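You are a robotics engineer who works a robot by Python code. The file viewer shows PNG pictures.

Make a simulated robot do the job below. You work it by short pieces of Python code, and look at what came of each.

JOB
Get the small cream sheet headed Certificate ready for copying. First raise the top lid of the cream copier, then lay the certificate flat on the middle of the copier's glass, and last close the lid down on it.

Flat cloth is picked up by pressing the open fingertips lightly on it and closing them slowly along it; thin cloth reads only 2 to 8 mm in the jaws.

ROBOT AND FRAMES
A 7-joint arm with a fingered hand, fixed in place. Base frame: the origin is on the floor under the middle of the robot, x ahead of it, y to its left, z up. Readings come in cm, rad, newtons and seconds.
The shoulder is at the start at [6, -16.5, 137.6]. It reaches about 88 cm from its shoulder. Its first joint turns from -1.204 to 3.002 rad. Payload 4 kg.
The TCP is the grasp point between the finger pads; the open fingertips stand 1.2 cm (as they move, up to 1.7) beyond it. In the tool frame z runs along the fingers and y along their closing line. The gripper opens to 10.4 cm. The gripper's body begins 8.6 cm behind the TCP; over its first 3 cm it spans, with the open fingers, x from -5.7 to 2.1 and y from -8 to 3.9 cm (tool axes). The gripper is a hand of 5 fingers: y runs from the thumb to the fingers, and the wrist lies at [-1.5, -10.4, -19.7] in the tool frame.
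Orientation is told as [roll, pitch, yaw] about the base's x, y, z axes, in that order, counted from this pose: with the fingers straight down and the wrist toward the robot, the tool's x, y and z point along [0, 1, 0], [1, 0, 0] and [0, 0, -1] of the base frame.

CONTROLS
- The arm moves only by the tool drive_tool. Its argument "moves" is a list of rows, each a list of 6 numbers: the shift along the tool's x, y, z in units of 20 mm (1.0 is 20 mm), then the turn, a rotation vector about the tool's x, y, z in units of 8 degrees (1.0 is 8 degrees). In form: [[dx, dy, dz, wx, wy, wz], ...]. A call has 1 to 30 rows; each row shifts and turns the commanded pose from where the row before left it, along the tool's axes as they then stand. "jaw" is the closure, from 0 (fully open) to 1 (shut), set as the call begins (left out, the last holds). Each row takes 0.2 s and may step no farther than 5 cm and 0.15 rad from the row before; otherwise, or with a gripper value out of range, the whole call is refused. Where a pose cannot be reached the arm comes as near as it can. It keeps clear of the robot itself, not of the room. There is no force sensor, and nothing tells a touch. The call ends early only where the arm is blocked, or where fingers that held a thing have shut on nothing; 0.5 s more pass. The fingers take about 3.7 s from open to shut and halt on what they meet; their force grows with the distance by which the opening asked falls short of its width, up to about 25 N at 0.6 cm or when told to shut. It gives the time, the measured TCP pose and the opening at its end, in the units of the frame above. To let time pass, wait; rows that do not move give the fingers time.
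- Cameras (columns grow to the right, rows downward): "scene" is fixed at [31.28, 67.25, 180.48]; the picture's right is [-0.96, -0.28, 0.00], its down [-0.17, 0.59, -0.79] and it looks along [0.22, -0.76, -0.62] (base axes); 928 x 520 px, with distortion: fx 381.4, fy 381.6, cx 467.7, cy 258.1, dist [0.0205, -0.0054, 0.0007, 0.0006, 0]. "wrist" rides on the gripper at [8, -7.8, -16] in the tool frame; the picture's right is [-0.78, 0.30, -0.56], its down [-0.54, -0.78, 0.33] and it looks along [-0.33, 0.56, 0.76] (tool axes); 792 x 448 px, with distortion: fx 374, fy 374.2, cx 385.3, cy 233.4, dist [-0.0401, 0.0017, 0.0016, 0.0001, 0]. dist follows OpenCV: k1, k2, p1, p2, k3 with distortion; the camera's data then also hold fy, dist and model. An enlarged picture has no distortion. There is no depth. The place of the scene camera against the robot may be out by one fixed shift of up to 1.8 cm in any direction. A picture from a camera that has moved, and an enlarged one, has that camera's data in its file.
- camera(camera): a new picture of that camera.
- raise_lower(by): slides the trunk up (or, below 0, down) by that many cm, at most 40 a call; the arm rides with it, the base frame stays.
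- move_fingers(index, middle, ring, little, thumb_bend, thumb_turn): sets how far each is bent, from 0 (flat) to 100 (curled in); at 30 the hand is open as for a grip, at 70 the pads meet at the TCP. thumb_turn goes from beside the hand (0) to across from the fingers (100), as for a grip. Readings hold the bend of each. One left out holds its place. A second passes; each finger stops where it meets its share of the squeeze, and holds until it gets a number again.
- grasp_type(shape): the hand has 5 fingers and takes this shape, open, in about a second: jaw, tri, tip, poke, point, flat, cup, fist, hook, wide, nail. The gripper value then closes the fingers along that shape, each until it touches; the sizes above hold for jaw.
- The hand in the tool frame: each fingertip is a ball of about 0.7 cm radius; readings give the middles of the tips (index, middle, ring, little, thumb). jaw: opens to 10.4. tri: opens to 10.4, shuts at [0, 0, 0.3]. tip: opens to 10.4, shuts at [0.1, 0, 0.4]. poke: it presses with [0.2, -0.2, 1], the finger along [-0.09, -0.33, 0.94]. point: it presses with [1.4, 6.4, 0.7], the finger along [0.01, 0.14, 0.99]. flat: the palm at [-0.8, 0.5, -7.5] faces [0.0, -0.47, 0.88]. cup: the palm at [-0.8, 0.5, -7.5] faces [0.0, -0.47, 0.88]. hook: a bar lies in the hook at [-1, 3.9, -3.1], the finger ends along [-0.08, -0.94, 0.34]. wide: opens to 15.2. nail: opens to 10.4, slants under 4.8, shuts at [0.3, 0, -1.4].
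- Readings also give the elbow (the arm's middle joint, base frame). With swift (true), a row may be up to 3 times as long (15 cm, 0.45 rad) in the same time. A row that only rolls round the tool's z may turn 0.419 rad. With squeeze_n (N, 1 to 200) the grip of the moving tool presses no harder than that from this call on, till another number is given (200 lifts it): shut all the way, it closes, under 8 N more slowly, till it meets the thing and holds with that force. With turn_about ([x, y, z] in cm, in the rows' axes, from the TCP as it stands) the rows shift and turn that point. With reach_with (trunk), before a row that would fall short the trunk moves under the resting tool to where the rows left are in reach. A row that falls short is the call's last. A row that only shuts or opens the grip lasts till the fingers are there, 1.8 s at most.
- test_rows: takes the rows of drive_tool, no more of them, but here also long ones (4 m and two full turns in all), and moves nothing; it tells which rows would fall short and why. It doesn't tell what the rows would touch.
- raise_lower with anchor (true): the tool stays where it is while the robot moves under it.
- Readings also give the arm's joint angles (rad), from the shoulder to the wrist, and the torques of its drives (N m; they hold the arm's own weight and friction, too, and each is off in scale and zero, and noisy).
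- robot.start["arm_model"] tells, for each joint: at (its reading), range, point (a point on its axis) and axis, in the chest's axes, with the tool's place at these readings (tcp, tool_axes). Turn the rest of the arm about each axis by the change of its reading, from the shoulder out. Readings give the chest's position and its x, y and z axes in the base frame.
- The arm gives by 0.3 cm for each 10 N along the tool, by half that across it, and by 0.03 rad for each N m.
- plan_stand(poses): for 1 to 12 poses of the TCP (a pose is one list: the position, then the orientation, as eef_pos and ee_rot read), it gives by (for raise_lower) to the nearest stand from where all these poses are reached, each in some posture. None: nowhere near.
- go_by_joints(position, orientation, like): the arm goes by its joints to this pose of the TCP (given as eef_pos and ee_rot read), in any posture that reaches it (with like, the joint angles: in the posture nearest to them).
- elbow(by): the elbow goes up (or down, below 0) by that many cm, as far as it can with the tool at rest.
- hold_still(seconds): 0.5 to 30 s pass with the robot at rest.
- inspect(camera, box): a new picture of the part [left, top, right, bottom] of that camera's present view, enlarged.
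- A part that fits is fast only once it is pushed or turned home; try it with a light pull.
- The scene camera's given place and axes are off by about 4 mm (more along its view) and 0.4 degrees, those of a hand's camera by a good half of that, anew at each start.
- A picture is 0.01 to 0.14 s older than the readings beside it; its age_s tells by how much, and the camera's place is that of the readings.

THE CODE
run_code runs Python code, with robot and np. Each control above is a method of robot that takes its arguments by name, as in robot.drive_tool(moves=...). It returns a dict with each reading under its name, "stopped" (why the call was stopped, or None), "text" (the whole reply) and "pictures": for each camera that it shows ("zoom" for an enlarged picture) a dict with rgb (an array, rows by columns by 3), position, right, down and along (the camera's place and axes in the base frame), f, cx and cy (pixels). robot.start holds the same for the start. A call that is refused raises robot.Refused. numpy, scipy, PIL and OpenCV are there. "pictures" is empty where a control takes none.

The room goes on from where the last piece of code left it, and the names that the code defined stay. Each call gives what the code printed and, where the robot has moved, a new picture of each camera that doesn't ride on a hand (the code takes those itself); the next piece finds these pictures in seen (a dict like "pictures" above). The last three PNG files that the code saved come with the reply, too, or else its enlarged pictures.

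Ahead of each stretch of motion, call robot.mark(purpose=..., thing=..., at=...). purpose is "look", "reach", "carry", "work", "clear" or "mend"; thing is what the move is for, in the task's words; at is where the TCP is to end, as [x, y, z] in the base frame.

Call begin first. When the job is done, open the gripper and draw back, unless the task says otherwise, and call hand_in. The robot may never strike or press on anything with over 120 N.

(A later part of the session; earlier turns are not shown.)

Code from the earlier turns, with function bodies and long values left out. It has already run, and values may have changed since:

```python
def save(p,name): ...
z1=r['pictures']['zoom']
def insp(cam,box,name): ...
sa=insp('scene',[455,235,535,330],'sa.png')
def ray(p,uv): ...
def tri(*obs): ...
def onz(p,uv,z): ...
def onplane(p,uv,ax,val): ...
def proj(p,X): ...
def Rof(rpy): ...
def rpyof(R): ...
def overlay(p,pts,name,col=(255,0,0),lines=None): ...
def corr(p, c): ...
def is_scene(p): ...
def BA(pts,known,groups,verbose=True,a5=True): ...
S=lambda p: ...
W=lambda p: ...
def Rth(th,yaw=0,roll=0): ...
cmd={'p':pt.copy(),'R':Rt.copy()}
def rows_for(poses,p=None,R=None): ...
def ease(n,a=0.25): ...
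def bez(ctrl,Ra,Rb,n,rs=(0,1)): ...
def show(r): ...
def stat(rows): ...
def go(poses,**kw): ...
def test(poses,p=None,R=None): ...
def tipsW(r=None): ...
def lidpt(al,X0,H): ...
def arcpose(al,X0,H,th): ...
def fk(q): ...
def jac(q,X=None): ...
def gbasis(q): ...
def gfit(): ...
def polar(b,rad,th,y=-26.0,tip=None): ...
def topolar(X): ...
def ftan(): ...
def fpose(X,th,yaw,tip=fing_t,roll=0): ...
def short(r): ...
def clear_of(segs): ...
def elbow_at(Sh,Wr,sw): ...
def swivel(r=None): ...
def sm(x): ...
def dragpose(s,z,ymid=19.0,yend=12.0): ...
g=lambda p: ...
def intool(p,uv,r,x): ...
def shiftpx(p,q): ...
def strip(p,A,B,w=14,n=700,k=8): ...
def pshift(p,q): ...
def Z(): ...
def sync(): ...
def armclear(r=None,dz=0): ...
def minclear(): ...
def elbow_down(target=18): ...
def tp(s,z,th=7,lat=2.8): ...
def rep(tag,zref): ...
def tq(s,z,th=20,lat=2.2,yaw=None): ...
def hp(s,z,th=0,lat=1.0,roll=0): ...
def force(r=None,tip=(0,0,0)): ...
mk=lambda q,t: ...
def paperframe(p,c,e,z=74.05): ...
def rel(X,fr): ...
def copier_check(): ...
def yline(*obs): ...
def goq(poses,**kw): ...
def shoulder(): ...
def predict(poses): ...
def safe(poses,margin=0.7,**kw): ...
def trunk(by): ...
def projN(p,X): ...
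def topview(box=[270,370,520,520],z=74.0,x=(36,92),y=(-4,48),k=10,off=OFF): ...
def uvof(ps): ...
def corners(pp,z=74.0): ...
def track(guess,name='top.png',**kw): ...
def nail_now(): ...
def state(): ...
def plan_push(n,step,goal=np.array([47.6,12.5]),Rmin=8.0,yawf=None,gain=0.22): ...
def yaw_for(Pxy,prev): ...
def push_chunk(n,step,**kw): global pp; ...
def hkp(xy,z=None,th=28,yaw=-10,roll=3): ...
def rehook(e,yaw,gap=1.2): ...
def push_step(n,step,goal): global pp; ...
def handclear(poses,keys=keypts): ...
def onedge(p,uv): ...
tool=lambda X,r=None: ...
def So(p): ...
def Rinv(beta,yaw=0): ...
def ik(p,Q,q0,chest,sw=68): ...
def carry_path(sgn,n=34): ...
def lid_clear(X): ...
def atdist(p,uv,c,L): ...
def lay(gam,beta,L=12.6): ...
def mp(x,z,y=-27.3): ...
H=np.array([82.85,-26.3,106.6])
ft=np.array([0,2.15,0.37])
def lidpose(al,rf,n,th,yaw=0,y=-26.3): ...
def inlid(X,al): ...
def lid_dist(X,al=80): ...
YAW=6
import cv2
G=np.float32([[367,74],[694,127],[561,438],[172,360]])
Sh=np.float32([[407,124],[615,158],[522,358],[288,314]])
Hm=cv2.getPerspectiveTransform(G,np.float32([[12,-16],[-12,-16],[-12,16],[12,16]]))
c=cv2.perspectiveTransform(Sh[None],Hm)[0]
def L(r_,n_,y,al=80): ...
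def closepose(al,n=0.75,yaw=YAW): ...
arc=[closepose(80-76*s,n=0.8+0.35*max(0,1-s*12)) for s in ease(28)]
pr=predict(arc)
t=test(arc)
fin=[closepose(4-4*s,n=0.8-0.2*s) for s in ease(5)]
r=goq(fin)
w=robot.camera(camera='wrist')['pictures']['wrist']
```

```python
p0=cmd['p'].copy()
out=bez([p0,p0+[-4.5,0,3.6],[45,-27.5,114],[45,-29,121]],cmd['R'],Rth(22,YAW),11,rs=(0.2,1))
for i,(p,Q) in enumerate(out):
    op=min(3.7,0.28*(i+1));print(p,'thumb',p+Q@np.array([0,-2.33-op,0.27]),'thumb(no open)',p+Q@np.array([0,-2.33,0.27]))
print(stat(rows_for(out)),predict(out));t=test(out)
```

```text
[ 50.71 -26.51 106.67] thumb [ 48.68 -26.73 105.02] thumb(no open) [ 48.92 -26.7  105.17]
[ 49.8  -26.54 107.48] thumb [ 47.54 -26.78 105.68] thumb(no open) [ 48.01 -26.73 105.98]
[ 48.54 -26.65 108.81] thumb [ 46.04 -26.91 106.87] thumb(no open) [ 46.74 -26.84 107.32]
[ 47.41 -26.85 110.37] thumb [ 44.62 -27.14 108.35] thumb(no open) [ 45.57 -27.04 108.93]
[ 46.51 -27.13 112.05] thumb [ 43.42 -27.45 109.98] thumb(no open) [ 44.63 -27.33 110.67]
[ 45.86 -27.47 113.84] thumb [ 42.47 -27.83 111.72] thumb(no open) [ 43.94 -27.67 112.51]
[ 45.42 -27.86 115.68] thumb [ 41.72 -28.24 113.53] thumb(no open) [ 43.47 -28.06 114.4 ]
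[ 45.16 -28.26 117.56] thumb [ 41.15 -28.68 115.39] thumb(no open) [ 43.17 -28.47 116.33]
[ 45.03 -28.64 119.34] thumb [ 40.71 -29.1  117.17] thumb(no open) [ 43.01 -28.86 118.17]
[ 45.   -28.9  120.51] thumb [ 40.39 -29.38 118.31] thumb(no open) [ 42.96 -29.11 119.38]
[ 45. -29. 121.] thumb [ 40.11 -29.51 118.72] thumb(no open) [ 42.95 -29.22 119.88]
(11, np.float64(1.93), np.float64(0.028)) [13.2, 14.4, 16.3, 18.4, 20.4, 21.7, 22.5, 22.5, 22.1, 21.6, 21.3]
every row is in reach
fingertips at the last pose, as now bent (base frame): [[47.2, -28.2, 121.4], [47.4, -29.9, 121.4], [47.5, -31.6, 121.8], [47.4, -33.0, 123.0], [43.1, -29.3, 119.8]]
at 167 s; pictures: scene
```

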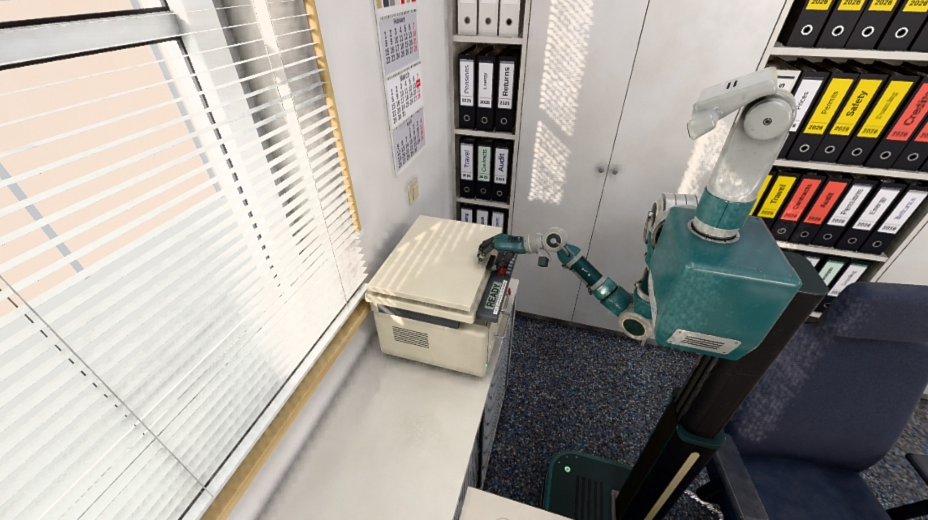

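```python
robot.mark(purpose='clear',thing='top lid of the copier',at=[float(v) for v in out[-1][0]])
r=goq(out,jaw=0)
show(r);print(tipsW())
z=insp('scene',[455,235,535,330],'a.png')
z2=insp('scene',[350,200,550,390],'b.png')
save(z1,'c.png')
def shift(a,b,box):
    l,t,r_,b_=box;g=lambda p:cv2.cvtColor(np.array(p['rgb']).astype(np.uint8),cv2.COLOR_RGB2GRAY)[t:b_,l:r_].astype(np.float32)
    return cv2.phaseCorrelate(g(a),g(b),cv2.createHanningWindow((r_-l,b_-t),cv2.CV_32F))
print('tab',shift(sa,z,(392,90,488,210)),'display',shift(sa,z,(400,240,540,440)))
```

```text
{'stopped': None, 'clock': 170.1, 'eef_pos': [45.24, -29.12, 120.98], 'ee_rot': [-0.004, -0.384, 0.109], 'finger_gap': 10.31, 'bend': [32.0, 30.0, 30.0, 34.0, 30.0, 97.0], 'fingertips': [[0.53, 5.69, 0.38], [-1.05, 5.92, 0.41], [-2.78, 5.94, 0.03], [-4.3, 5.4, -1.77], [0.01, -5.91, 0.21]], 'joint angles': [0.236, 0.312, 0.538, 2.423, -2.461, 1.751, 3.004], 'joint torques': [7.39, 7.03, 0.79, 2.44, 0.21, -1.05, -0.02], 'elbow': [15.27, -27.88, 106.47], 'chest position': [0.22, -0.32, 137.23]}
cmd [ 45. -29. 121.] [-0.0, -0.384, 0.105] err [ 0.24 -0.12 -0.02]
[[ 50.57 -28.01 122.76]
 [ 50.96 -29.55 122.82]
 [ 51.02 -31.28 123.19]
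 [ 50.02 -32.92 124.66]
 [ 39.87 -29.7  118.57]]
a.png {'position': array([ 31.28,  67.25, 180.48]), 'right': array([-0.96, -0.28,  0.  ]), 'down': array([-0.17,  0.59, -0.79]), 'along': array([ 0.22, -0.76, -0.62]), 'f': 2084.6, 'cx': 314.9, 'cy': 126.0, 'age_s': 0.031} (518, 928, 3)
b.png {'position': array([ 31.28,  67.25, 180.48]), 'right': array([-0.96, -0.28,  0.  ]), 'down': array([-0.17,  0.59, -0.79]), 'along': array([ 0.22, -0.76, -0.62]), 'f': 1043.6, 'cx': 512.3, 'cy': 158.7, 'age_s': 0.031} (518, 928, 3)
tab ((0.035422496775886714, -0.027528743038693904), 0.910132238931126) display ((0.05026659966692648, 0.004399471484333617), 0.9468204434712728)
at 170 s; pictures: scene, a.png, b.png, c.png
```

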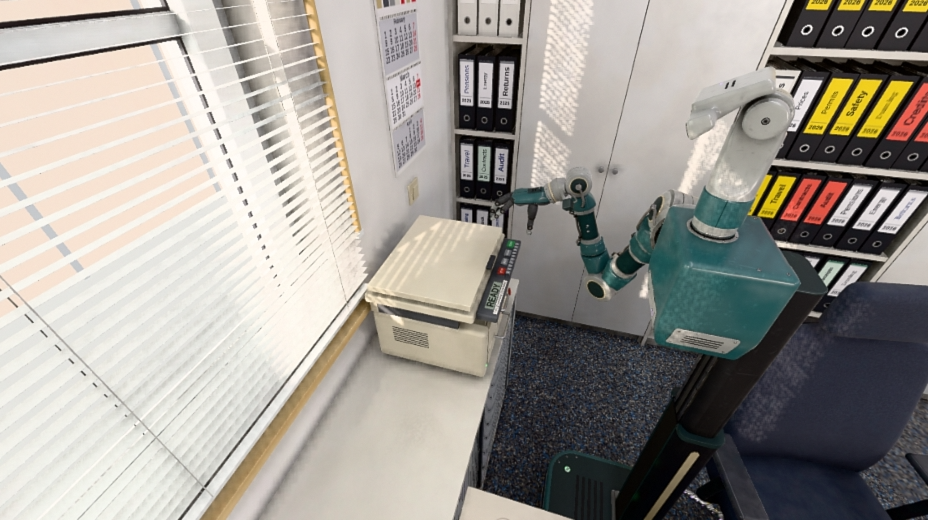

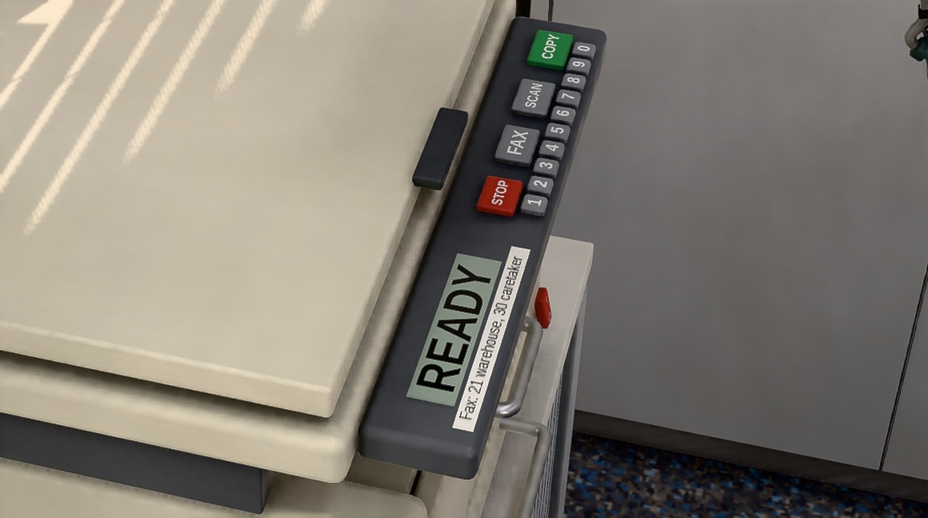

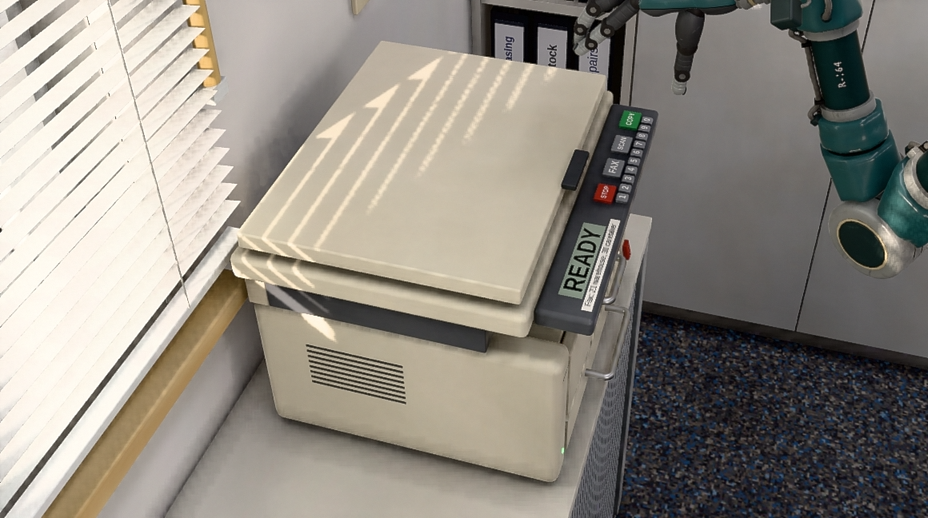

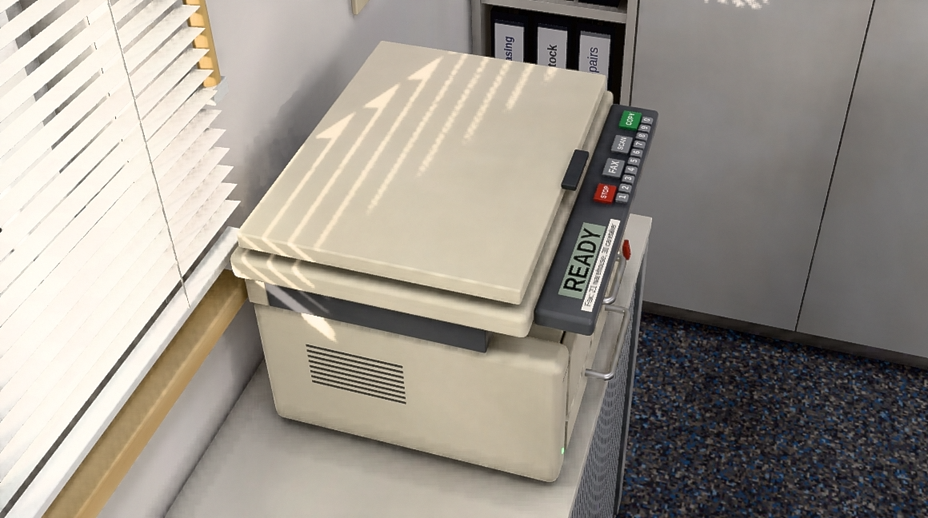

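Request:
hand_in()

```text
Handed in.
```

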